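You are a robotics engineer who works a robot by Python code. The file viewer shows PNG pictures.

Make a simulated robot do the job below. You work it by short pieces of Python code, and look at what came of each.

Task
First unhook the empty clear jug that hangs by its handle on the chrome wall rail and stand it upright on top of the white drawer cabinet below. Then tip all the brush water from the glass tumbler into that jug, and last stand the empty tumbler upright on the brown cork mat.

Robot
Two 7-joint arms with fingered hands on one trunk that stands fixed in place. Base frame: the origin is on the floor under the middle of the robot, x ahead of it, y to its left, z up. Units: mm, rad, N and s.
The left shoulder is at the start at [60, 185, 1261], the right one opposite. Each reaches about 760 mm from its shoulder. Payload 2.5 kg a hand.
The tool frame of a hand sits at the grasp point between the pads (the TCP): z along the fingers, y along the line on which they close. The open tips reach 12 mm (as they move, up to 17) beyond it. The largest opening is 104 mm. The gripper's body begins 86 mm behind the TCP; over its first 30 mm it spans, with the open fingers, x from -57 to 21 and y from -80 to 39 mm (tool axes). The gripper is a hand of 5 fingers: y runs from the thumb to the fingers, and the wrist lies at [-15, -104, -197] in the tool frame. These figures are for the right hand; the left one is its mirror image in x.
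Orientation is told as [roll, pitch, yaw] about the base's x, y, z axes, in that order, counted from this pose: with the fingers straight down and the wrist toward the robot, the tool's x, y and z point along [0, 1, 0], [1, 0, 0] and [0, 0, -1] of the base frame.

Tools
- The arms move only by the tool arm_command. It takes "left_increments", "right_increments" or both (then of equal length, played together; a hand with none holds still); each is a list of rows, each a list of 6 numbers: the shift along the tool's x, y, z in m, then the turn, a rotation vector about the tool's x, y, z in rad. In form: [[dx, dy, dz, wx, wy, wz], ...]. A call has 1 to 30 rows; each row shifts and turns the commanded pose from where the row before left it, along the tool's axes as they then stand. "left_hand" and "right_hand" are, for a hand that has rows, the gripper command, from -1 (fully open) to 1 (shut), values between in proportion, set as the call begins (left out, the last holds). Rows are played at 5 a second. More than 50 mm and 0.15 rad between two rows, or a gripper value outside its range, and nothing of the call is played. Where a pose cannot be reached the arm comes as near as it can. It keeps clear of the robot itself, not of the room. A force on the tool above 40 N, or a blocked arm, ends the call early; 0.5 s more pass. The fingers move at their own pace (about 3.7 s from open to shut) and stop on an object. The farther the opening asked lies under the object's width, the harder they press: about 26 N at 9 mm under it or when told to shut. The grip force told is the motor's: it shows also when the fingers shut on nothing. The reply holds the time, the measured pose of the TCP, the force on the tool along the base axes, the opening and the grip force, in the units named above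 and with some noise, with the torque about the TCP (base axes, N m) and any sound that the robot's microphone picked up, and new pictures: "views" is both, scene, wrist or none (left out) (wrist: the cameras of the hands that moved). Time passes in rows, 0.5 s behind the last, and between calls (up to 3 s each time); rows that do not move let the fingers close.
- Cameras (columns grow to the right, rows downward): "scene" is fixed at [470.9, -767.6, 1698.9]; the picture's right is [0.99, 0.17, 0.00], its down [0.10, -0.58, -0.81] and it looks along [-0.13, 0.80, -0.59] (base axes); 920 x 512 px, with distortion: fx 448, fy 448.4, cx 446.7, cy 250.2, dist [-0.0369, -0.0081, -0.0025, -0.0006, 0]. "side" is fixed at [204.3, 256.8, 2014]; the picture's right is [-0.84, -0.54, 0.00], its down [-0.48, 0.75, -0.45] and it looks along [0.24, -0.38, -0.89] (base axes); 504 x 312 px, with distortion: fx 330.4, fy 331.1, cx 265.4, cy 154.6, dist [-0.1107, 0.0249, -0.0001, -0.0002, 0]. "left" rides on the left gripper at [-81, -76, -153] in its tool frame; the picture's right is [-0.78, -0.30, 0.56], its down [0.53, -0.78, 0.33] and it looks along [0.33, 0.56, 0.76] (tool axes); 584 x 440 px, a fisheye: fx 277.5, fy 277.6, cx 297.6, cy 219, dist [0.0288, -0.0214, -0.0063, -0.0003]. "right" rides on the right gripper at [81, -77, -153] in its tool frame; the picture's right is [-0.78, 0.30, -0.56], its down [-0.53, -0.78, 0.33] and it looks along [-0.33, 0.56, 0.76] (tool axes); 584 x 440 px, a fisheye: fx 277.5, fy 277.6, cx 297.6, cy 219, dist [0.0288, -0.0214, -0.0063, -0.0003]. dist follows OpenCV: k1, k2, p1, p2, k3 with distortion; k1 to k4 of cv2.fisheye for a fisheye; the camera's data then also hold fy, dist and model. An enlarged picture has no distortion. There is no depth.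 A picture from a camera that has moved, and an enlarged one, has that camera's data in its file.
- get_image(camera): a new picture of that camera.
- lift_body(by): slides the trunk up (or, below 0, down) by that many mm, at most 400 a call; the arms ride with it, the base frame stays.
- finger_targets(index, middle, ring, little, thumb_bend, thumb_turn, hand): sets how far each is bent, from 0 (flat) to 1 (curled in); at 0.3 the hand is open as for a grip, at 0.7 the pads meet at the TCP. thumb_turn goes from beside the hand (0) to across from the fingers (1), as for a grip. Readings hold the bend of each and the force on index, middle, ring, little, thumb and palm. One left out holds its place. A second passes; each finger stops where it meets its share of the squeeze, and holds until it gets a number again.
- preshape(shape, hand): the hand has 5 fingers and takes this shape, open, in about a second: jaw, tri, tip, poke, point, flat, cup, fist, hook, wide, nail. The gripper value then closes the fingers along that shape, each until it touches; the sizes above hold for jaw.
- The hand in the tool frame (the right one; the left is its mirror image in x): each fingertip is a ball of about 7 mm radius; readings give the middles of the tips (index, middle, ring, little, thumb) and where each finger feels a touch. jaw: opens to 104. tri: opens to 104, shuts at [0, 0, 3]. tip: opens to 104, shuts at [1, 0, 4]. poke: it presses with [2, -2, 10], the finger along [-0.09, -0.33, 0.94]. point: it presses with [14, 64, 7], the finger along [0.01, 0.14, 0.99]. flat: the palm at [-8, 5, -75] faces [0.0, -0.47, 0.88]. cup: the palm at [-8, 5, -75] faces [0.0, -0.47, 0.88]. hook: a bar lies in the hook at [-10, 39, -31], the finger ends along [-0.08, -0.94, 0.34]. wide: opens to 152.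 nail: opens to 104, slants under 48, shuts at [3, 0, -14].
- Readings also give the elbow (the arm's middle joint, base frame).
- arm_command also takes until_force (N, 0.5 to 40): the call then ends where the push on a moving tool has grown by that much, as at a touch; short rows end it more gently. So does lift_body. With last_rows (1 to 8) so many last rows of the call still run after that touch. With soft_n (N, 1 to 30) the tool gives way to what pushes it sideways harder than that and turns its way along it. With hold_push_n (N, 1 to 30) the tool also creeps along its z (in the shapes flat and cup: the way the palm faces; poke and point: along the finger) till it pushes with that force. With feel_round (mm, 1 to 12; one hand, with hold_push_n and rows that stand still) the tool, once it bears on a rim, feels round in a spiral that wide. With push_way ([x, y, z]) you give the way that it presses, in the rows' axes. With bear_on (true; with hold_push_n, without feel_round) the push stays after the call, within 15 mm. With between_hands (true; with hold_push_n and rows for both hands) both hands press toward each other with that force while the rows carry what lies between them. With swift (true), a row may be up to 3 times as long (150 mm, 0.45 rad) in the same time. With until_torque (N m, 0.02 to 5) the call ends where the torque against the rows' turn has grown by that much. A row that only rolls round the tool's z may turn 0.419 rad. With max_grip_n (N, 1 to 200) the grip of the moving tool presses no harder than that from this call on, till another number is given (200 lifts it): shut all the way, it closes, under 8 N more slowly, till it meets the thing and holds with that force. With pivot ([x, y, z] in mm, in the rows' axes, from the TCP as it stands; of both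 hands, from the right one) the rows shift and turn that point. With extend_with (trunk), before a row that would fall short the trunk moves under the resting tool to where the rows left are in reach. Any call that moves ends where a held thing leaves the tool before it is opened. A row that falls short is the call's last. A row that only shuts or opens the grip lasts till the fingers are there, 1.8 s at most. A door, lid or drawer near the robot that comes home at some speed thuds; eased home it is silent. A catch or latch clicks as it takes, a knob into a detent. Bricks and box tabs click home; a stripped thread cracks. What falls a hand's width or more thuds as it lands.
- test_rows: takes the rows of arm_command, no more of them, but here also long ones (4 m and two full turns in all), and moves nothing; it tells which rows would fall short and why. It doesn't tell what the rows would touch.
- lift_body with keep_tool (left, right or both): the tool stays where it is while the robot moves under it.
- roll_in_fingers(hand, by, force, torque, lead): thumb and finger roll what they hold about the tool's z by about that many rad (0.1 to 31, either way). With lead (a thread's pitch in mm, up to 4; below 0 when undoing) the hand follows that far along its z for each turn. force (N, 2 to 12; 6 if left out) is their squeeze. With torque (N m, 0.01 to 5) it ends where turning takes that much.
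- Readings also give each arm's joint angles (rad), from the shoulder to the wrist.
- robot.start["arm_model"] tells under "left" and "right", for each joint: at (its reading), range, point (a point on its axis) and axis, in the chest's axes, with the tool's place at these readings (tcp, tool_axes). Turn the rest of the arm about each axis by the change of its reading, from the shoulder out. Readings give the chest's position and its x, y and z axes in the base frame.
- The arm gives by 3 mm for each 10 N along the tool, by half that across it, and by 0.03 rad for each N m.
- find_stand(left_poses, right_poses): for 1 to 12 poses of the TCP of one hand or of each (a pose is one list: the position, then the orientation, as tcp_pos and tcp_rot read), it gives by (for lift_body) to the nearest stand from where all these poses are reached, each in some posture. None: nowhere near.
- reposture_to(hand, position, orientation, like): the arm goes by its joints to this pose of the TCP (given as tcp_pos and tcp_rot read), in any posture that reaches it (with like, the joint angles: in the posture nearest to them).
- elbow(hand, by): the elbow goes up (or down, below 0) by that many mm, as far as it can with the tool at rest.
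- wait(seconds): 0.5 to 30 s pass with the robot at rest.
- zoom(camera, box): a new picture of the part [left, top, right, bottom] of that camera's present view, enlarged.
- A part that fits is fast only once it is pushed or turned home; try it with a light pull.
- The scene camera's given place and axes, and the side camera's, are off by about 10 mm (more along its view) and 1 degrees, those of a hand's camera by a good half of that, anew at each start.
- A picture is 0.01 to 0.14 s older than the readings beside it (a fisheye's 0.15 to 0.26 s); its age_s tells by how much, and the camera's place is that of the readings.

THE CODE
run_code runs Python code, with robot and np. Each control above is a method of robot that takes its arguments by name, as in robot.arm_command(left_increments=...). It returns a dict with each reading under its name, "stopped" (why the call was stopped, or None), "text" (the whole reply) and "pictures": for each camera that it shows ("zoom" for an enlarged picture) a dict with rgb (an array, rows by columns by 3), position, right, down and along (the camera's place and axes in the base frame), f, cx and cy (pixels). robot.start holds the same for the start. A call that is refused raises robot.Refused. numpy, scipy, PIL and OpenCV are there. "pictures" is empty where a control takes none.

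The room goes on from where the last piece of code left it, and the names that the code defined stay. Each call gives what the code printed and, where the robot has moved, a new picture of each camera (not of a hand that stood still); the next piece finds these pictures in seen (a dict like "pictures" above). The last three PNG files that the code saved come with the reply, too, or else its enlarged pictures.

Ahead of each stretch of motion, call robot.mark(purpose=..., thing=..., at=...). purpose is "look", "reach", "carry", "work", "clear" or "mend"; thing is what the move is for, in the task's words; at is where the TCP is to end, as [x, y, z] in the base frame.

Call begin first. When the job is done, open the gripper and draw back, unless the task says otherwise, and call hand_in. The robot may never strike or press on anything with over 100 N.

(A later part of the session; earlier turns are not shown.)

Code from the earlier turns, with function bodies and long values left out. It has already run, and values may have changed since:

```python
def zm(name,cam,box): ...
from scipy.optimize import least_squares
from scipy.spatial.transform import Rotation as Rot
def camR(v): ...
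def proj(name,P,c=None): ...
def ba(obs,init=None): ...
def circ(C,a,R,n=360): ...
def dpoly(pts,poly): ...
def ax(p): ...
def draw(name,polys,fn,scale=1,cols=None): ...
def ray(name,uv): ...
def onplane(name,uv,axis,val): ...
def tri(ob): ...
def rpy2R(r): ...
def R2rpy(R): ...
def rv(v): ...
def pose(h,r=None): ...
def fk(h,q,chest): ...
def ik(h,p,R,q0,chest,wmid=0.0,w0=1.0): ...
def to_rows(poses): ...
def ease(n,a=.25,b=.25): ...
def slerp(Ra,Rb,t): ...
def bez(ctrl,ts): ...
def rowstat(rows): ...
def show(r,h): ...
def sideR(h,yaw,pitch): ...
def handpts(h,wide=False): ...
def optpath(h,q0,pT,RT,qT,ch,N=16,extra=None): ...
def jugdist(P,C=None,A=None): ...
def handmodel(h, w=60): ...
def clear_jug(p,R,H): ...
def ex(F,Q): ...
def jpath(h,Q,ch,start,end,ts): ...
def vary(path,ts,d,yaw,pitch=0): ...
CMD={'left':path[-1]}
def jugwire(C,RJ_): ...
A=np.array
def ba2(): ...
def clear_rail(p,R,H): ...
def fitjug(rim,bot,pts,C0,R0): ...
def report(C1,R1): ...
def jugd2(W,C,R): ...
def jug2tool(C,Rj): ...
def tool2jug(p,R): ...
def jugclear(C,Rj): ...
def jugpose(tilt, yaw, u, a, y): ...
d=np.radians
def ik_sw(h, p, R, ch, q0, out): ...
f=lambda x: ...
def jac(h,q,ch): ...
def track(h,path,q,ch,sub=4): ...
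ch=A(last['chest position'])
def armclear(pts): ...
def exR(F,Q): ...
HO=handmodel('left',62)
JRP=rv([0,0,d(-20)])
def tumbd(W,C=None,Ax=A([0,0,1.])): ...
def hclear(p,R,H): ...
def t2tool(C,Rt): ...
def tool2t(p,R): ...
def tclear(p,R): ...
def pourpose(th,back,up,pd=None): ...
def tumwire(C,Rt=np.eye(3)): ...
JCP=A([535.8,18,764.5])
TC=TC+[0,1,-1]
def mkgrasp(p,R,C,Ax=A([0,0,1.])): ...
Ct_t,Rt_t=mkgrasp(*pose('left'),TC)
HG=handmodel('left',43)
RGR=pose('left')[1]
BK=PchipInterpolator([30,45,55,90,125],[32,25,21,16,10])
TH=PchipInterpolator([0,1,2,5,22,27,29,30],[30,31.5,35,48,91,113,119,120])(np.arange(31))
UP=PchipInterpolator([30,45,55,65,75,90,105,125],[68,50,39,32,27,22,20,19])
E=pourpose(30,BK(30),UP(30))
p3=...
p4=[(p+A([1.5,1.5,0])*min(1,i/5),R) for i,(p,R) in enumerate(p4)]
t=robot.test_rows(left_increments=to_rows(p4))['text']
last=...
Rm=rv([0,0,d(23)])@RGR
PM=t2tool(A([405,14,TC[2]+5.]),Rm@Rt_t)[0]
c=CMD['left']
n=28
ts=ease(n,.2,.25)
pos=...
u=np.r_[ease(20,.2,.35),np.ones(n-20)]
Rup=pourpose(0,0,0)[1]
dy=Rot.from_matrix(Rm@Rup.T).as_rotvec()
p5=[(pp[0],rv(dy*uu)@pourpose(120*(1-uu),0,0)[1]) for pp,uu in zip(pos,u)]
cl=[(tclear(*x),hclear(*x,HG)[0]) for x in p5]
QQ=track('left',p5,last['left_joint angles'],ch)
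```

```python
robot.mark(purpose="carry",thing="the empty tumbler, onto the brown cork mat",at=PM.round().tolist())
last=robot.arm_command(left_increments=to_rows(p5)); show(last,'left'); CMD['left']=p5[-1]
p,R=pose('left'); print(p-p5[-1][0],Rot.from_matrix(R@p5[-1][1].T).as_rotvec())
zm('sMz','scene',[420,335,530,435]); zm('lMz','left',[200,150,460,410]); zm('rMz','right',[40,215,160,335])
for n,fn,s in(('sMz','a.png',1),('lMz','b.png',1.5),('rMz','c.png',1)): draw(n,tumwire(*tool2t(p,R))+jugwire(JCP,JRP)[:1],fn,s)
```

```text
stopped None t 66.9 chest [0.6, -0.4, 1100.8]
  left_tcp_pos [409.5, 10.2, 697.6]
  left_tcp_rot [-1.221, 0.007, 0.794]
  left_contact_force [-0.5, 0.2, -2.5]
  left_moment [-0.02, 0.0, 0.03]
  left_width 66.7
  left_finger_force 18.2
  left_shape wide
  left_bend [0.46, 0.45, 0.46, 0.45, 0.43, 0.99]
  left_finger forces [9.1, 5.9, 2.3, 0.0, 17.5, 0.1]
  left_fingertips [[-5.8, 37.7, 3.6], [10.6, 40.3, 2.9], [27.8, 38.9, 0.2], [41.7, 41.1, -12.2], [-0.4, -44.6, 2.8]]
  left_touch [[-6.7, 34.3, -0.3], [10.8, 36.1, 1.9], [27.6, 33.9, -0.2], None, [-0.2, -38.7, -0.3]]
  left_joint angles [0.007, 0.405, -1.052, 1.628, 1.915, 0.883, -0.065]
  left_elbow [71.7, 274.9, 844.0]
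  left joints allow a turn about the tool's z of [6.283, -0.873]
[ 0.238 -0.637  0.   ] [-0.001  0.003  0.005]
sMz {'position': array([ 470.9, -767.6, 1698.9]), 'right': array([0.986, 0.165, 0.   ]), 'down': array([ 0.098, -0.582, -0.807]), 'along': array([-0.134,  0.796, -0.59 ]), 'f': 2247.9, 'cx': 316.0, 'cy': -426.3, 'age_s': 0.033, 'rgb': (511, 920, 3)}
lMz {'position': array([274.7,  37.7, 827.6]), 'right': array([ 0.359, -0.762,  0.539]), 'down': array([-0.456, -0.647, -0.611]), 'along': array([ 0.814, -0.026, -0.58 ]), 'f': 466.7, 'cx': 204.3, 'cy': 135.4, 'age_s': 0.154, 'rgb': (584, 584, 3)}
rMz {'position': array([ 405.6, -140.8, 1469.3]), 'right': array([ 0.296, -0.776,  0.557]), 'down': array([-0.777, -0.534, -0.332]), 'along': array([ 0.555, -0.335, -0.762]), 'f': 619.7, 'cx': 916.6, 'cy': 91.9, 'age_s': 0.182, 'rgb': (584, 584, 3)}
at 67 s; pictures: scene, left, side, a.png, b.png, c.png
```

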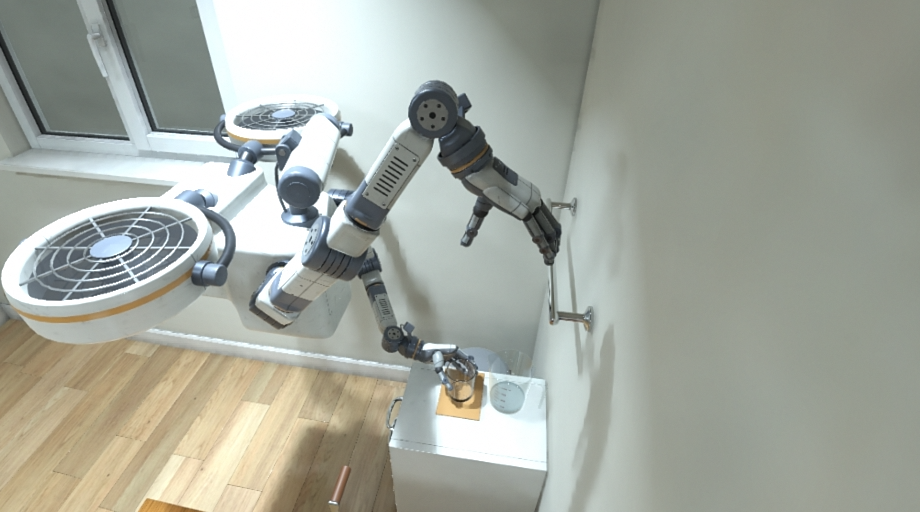

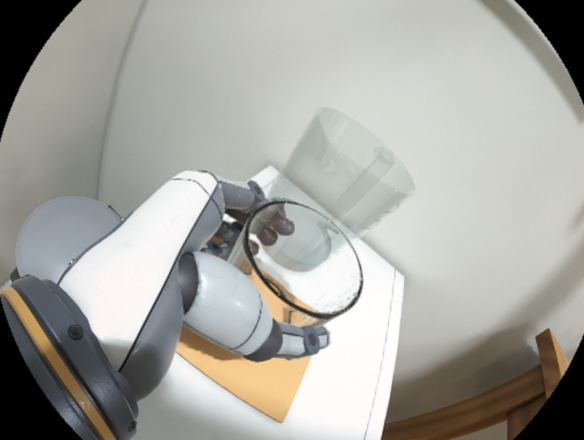

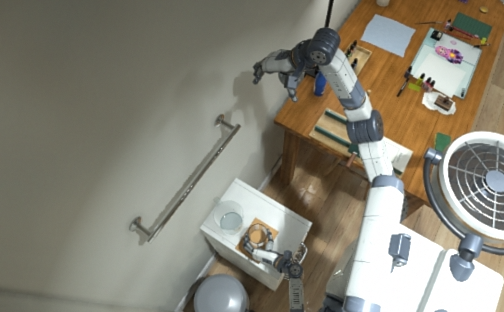

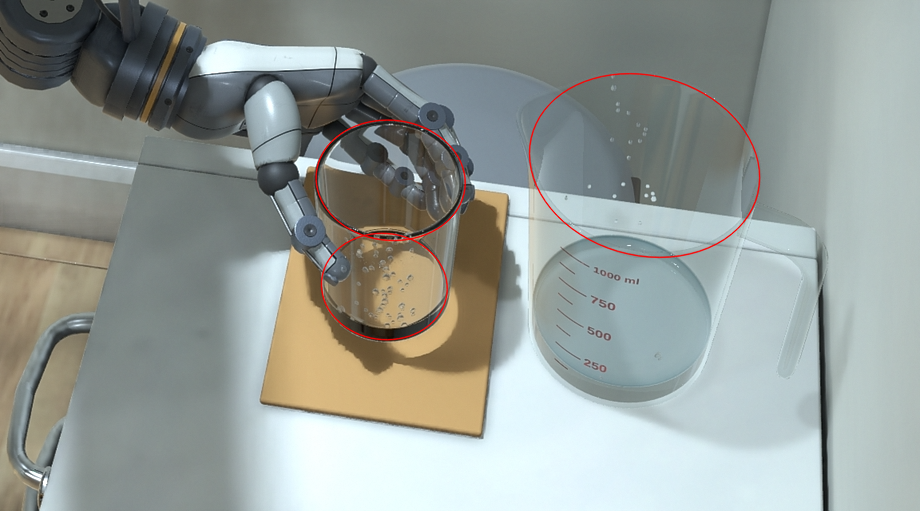

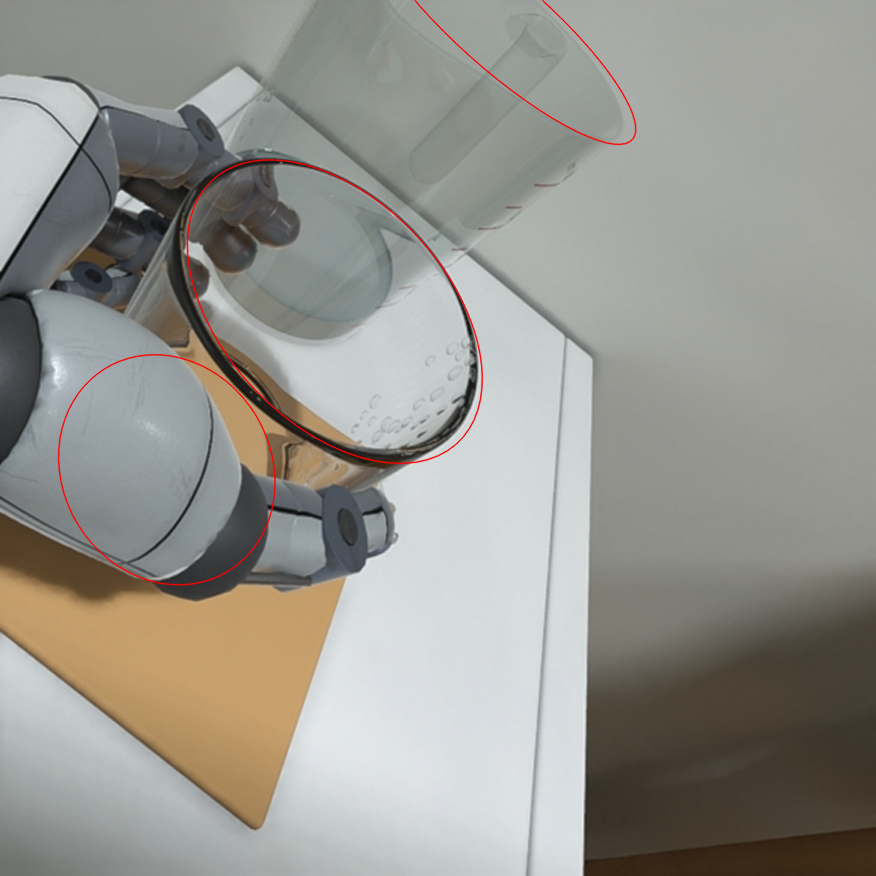

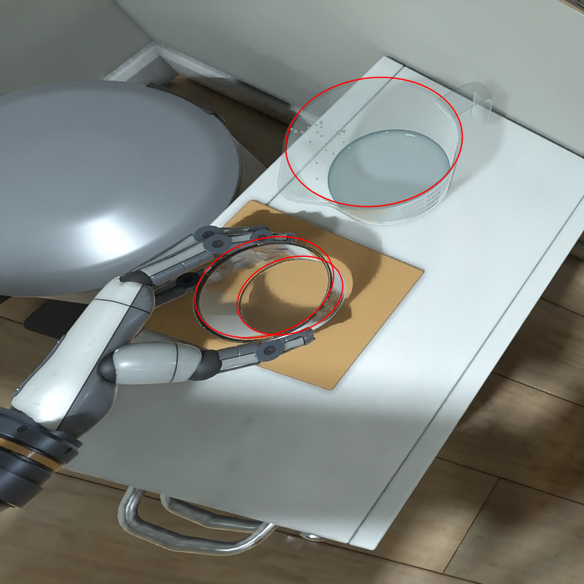

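```python
p,R=CMD['left']
path=[(p,R)]+[(p+A(o),R) for o in ([.7,.5,-3.5],[1.5,1,-7],[2,1.5,-9.5],[2,1.5,-11.5],[2,1.5,-13.5],[2,1.5,-15.5],[2,1.5,-17.5],[2,1.5,-19.5])]
last=robot.arm_command(left_increments=to_rows(path),until_force=3.5); show(last,'left')
CMD['left']=pose('left'); print(tool2t(*pose('left')))
zm('sNz','scene',[420,335,530,435])
```

```text
stopped stopped in row 7 (left hand): the force on the tool changed by as much as was asked; the commanded pose now lies on the row's line, as far along as the tool got t 68.7 chest [0.5, -0.4, 1100.8]
  left_tcp_pos [412.8, 12.0, 686.4]
  left_tcp_rot [-1.219, 0.004, 0.792]
  left_contact_force [0.2, 0.7, -0.5]
  left_moment [0.04, 0.01, -0.03]
  left_width 67.6
  left_finger_force 18.0
  left_shape wide
  left_bend [0.46, 0.45, 0.46, 0.45, 0.43, 0.99]
  left_finger forces [9.0, 5.9, 2.7, 0.1, 17.9, 0.0]
  left_fingertips [[-6.5, 40.0, 4.3], [10.6, 40.3, 2.9], [27.8, 38.9, 0.2], [41.7, 41.1, -12.2], [-0.4, -44.6, 2.8]]
  left_touch [[-6.0, 36.0, -1.5], [11.3, 35.8, 1.4], [27.1, 34.4, 0.1], None, [-0.5, -38.6, -0.8]]
  left_joint angles [0.016, 0.387, -1.054, 1.562, 1.876, 0.869, -0.01]
  left_elbow [73.9, 272.6, 846.5]
  left joints allow a turn about the tool's z of [6.283, -0.873]
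  stopped in row 7 (left hand) the force on the tool changed by as much as was asked; the commanded pose now lies on the row's line, as far along as the tool got
(array([408.595,  15.088, 717.033]), array([[ 0.01 ,  1.   ,  0.002],
       [-1.   ,  0.01 , -0.002],
       [-0.002, -0.002,  1.   ]]))
sNz {'position': array([ 470.9, -767.6, 1698.9]), 'right': array([0.986, 0.165, 0.   ]), 'down': array([ 0.098, -0.582, -0.807]), 'along': array([-0.134,  0.796, -0.59 ]), 'f': 2247.9, 'cx': 316.0, 'cy': -426.3, 'age_s': 0.017, 'rgb': (511, 920, 3)}
at 69 s; pictures: scene, left, side, 177_zoom.png
```

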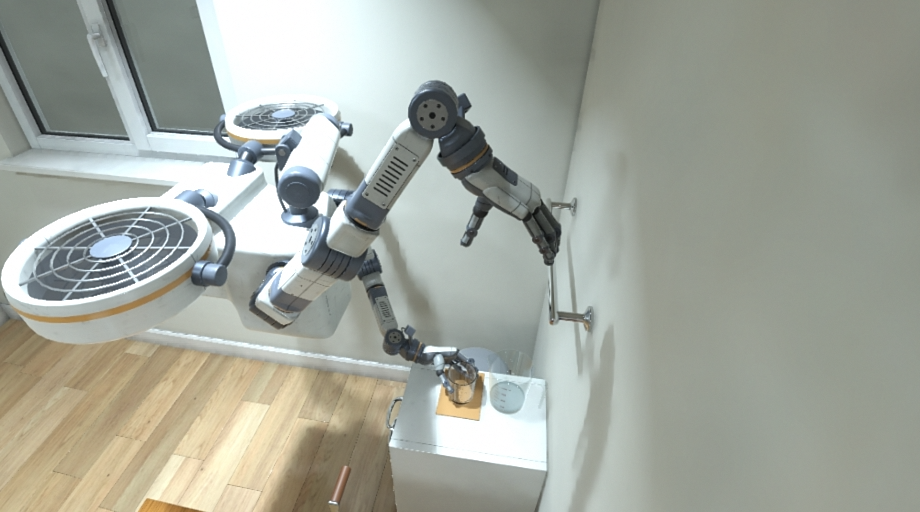

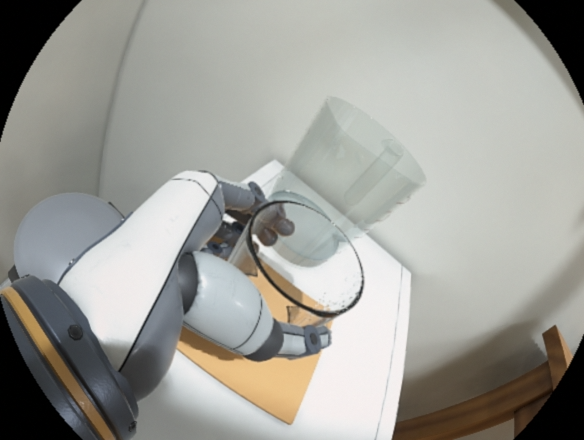

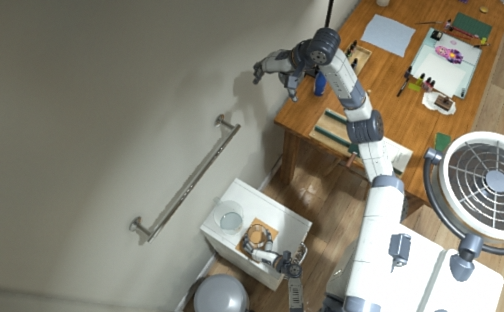

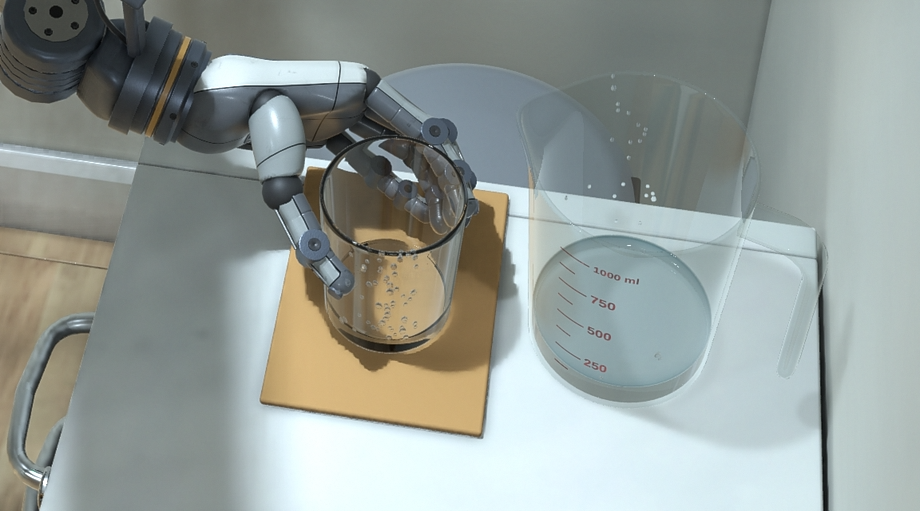

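```python
TC=tool2t(*pose('left'))[0]
p,R=CMD['left']; PE=A([330,165,790.])
path=bez([(p,R),(p-70*R[:,2],R),(p-120*R[:,2]+[0,10,10],R),(PE,R)],ease(13,.35,.3))
cl=[hclear(*x,HO) for x in path]; print(cl,rowstat(to_rows(path)))
t=robot.test_rows(left_increments=to_rows(path))['text']; print(t)
if t.startswith('every') and A(cl).min()>=7:
    robot.mark(purpose="clear",thing="the empty tumbler on the cork mat",at=PE.tolist())
    last=robot.arm_command(left_increments=[[0]*6],left_hand=-0.42); show(last,'left')
    if last['left_width']>100 and max(last['left_finger forces'])<0.6:
        last=robot.arm_command(left_increments=to_rows(path)); show(last,'left'); CMD['left']=path[-1]
zm('sOz','scene',[385,340,565,480]); zm('rOz','right',[40,205,180,375]); zm('lOz','left',[250,130,550,430])
```

```text
[(15, 8, 14), (18, 8, 16), (27, 11, 19), (40, 16, 25), (56, 22, 32), (73, 32, 41), (89, 43, 50), (104, 56, 59), (119, 70, 70), (134, 86, 82), (150, 102, 94), (164, 117, 106), (175, 128, 115), (178, 132, 118)] (13, np.float64(21.40752287079516), np.float64(0.0))
every row is in reach
left fingertips at the last pose, as now bent (base frame): [[360.0, 189.0, 793.0], [356.0, 194.0, 778.0], [349.0, 200.0, 763.0], [339.0, 212.0, 754.0], [300.0, 132.0, 790.0]]
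stopped None t 69.9 chest [0.5, -0.4, 1100.8]
  left_tcp_pos [412.6, 11.8, 687.3]
  left_tcp_rot [-1.219, 0.007, 0.797]
  left_contact_force [0.1, -0.9, 0.0]
  left_mean force [0.23, -0.12, -0.13]
  left_moment [0.03, 0.05, -0.01]
  left_width 109.0
  left_finger_force 0.1
  left_shape wide
  left_bend [0.29, 0.29, 0.29, 0.3, 0.38, 0.98]
  left_finger forces [0.0, 0.0, 0.0, 0.0, 0.0, 0.0]
  left_fingertips [[-6.6, 61.4, 2.2], [10.9, 60.5, 3.0], [27.8, 62.3, -1.6], [42.9, 57.0, -18.6], [0.0, -60.6, 0.1]]
  left_joint angles [0.014, 0.391, -1.052, 1.566, 1.878, 0.867, -0.009]
  left_elbow [71.7, 269.9, 845.0]
  left joints allow a turn about the tool's z of [6.283, -0.873]
stopped None t 72.8 chest [0.5, -0.4, 1100.8]
  left_tcp_pos [330.0, 164.6, 789.2]
  left_tcp_rot [-1.218, 0.007, 0.793]
  left_contact_force [0.2, 0.8, -0.2]
  left_moment [-0.02, -0.01, -0.03]
  left_width 109.0
  left_finger_force 0.0
  left_shape wide
  left_bend [0.29, 0.29, 0.28, 0.3, 0.38, 0.97]
  left_finger forces [0.1, 0.0, 0.0, 0.1, 0.0, 0.1]
  left_fingertips [[-6.6, 61.4, 2.2], [10.9, 60.5, 3.0], [27.8, 62.3, -1.6], [42.9, 57.0, -18.6], [0.0, -60.6, 0.1]]
  left_joint angles [-0.37, 1.154, -0.888, 2.243, 1.906, 0.997, 0.18]
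  left_elbow [26.4, 423.1, 980.1]
  left joints allow a turn about the tool's z of [4.887, -0.698]
sOz {'position': array([ 470.9, -767.6, 1698.9]), 'right': array([0.986, 0.165, 0.   ]), 'down': array([ 0.098, -0.582, -0.807]), 'along': array([-0.134,  0.796, -0.59 ]), 'f': 1591.5, 'cx': 357.0, 'cy': -319.9, 'age_s': 0.022, 'rgb': (511, 920, 3)}
rOz {'position': array([ 405.4, -140.8, 1469.4]), 'right': array([ 0.296, -0.776,  0.557]), 'down': array([-0.777, -0.534, -0.332]), 'along': array([ 0.555, -0.335, -0.761]), 'f': 485.1, 'cx': 801.7, 'cy': 66.5, 'age_s': 0.171, 'rgb': (584, 584, 3)}
lOz {'position': array([194.7, 192.8, 919.3]), 'right': array([ 0.36 , -0.762,  0.538]), 'down': array([-0.457, -0.647, -0.611]), 'along': array([ 0.813, -0.025, -0.581]), 'f': 222.8, 'cx': 105.9, 'cy': 105.9, 'age_s': 0.177, 'rgb': (584, 584, 3)}
at 73 s; pictures: scene, left, side, 182_zoom.png, 183_zoom.png, 184_zoom.png
```

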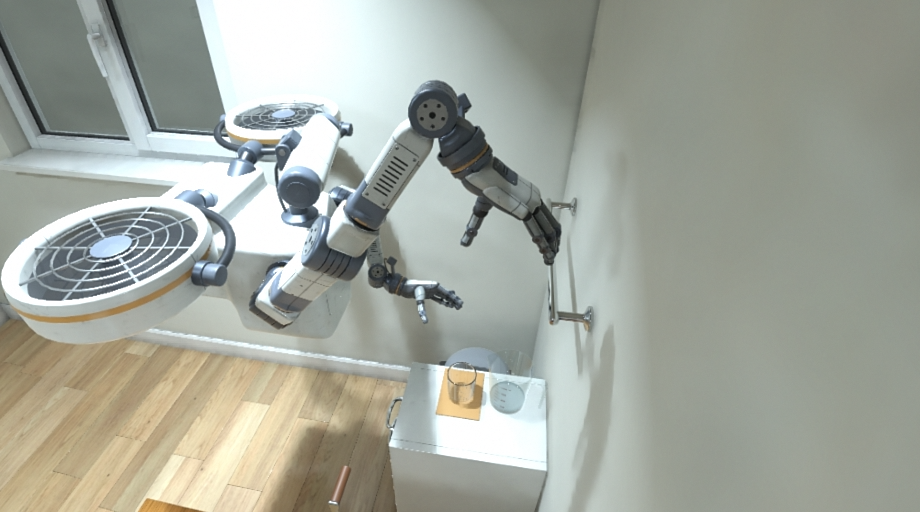

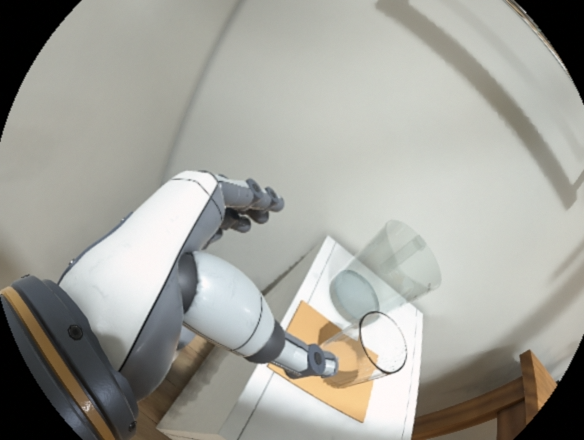

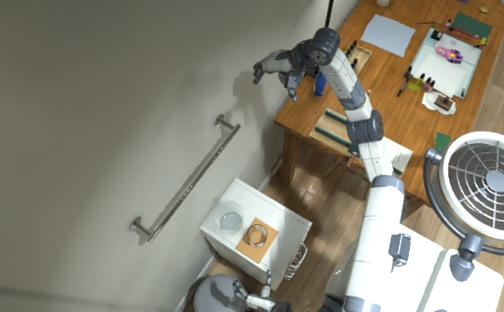

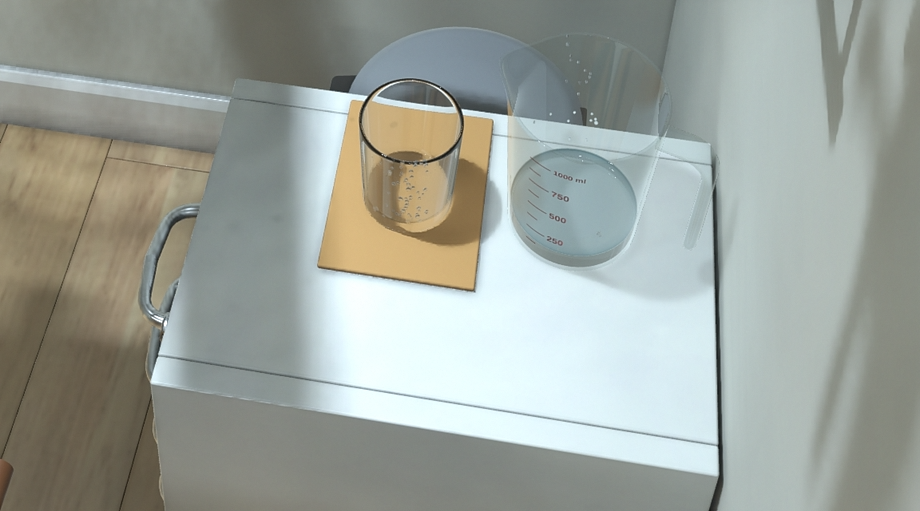

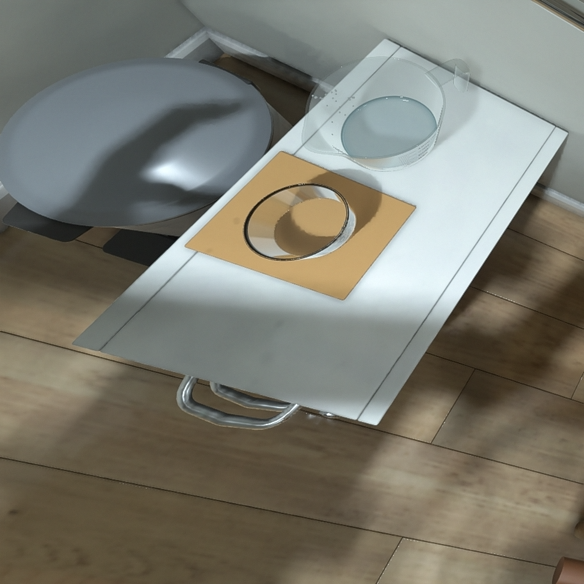

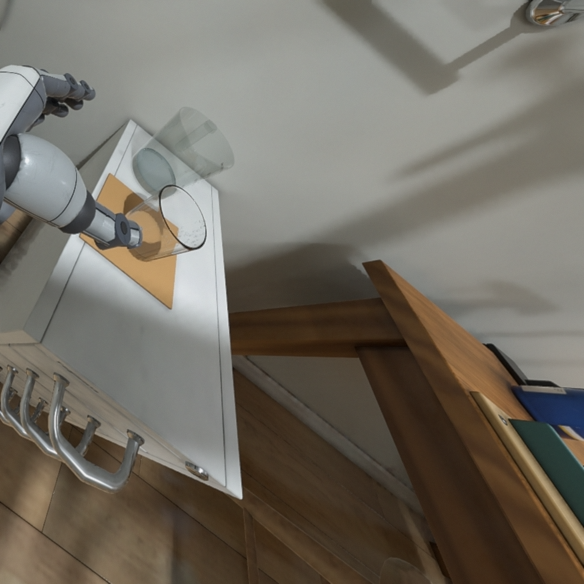

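```python
zm('lPz','left',[280,205,450,375]); zm('sPz','scene',[430,345,540,425])
up=A([0,0,1.])
wj={'sNz':[(534,310),(711,313),(625,235),(620,387)]}
r=least_squares(lambda x: np.concatenate([dpoly(p,proj(n,circ(A([535,20,x[0]]),up,x[1]))) for n,p in wj.items()]),[640,48]); print('jug water',r.x,np.pi*(r.x[1]-.5)**2*(r.x[0]-623)/1000)
wt={'sHz':[(416,335),(548,335),(482,272),(480,398)]}
r=least_squares(lambda x: np.concatenate([dpoly(p,proj(n,circ(A([368.3,-119.3,x[0]]),up,x[1]))) for n,p in wt.items()]),[660,34]); print('tumbler water',r.x,np.pi*(r.x[1]-1)**2*(r.x[0]-629)/1000)
```

```text
lPz {'position': array([194.7, 192.8, 919.3]), 'right': array([ 0.36 , -0.762,  0.538]), 'down': array([-0.457, -0.647, -0.611]), 'along': array([ 0.813, -0.025, -0.581]), 'f': 766.1, 'cx': 54.4, 'cy': 42.7, 'age_s': 0.177, 'rgb': (584, 584, 3)}
sPz {'position': array([ 470.9, -767.6, 1698.9]), 'right': array([0.986, 0.165, 0.   ]), 'down': array([ 0.098, -0.582, -0.807]), 'along': array([-0.134,  0.796, -0.59 ]), 'f': 2807.9, 'cx': 217.0, 'cy': -595.9, 'age_s': 0.022, 'rgb': (511, 920, 3)}
jug water [638.373  49.17 ] 114.40378936087914
tumbler water [662.677  34.169] 116.40146480129052
at 73 s; pictures: 186_zoom.png, 187_zoom.png
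```

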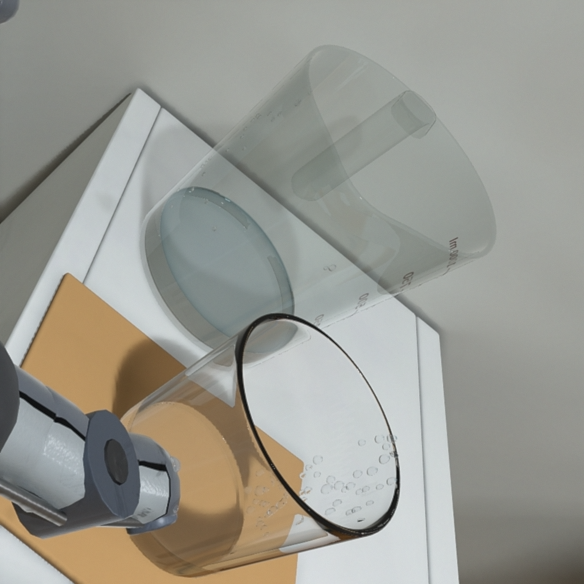

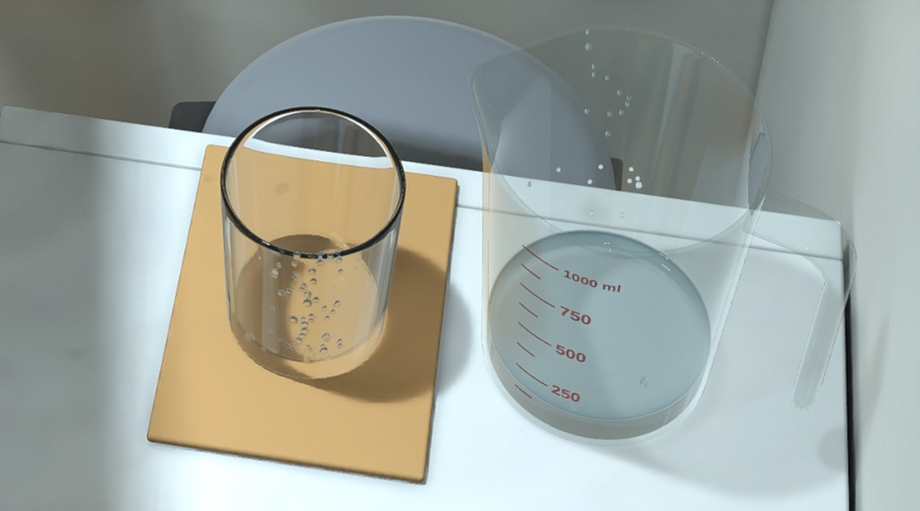

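Request:
hand_in()

```text
Handed in.
```

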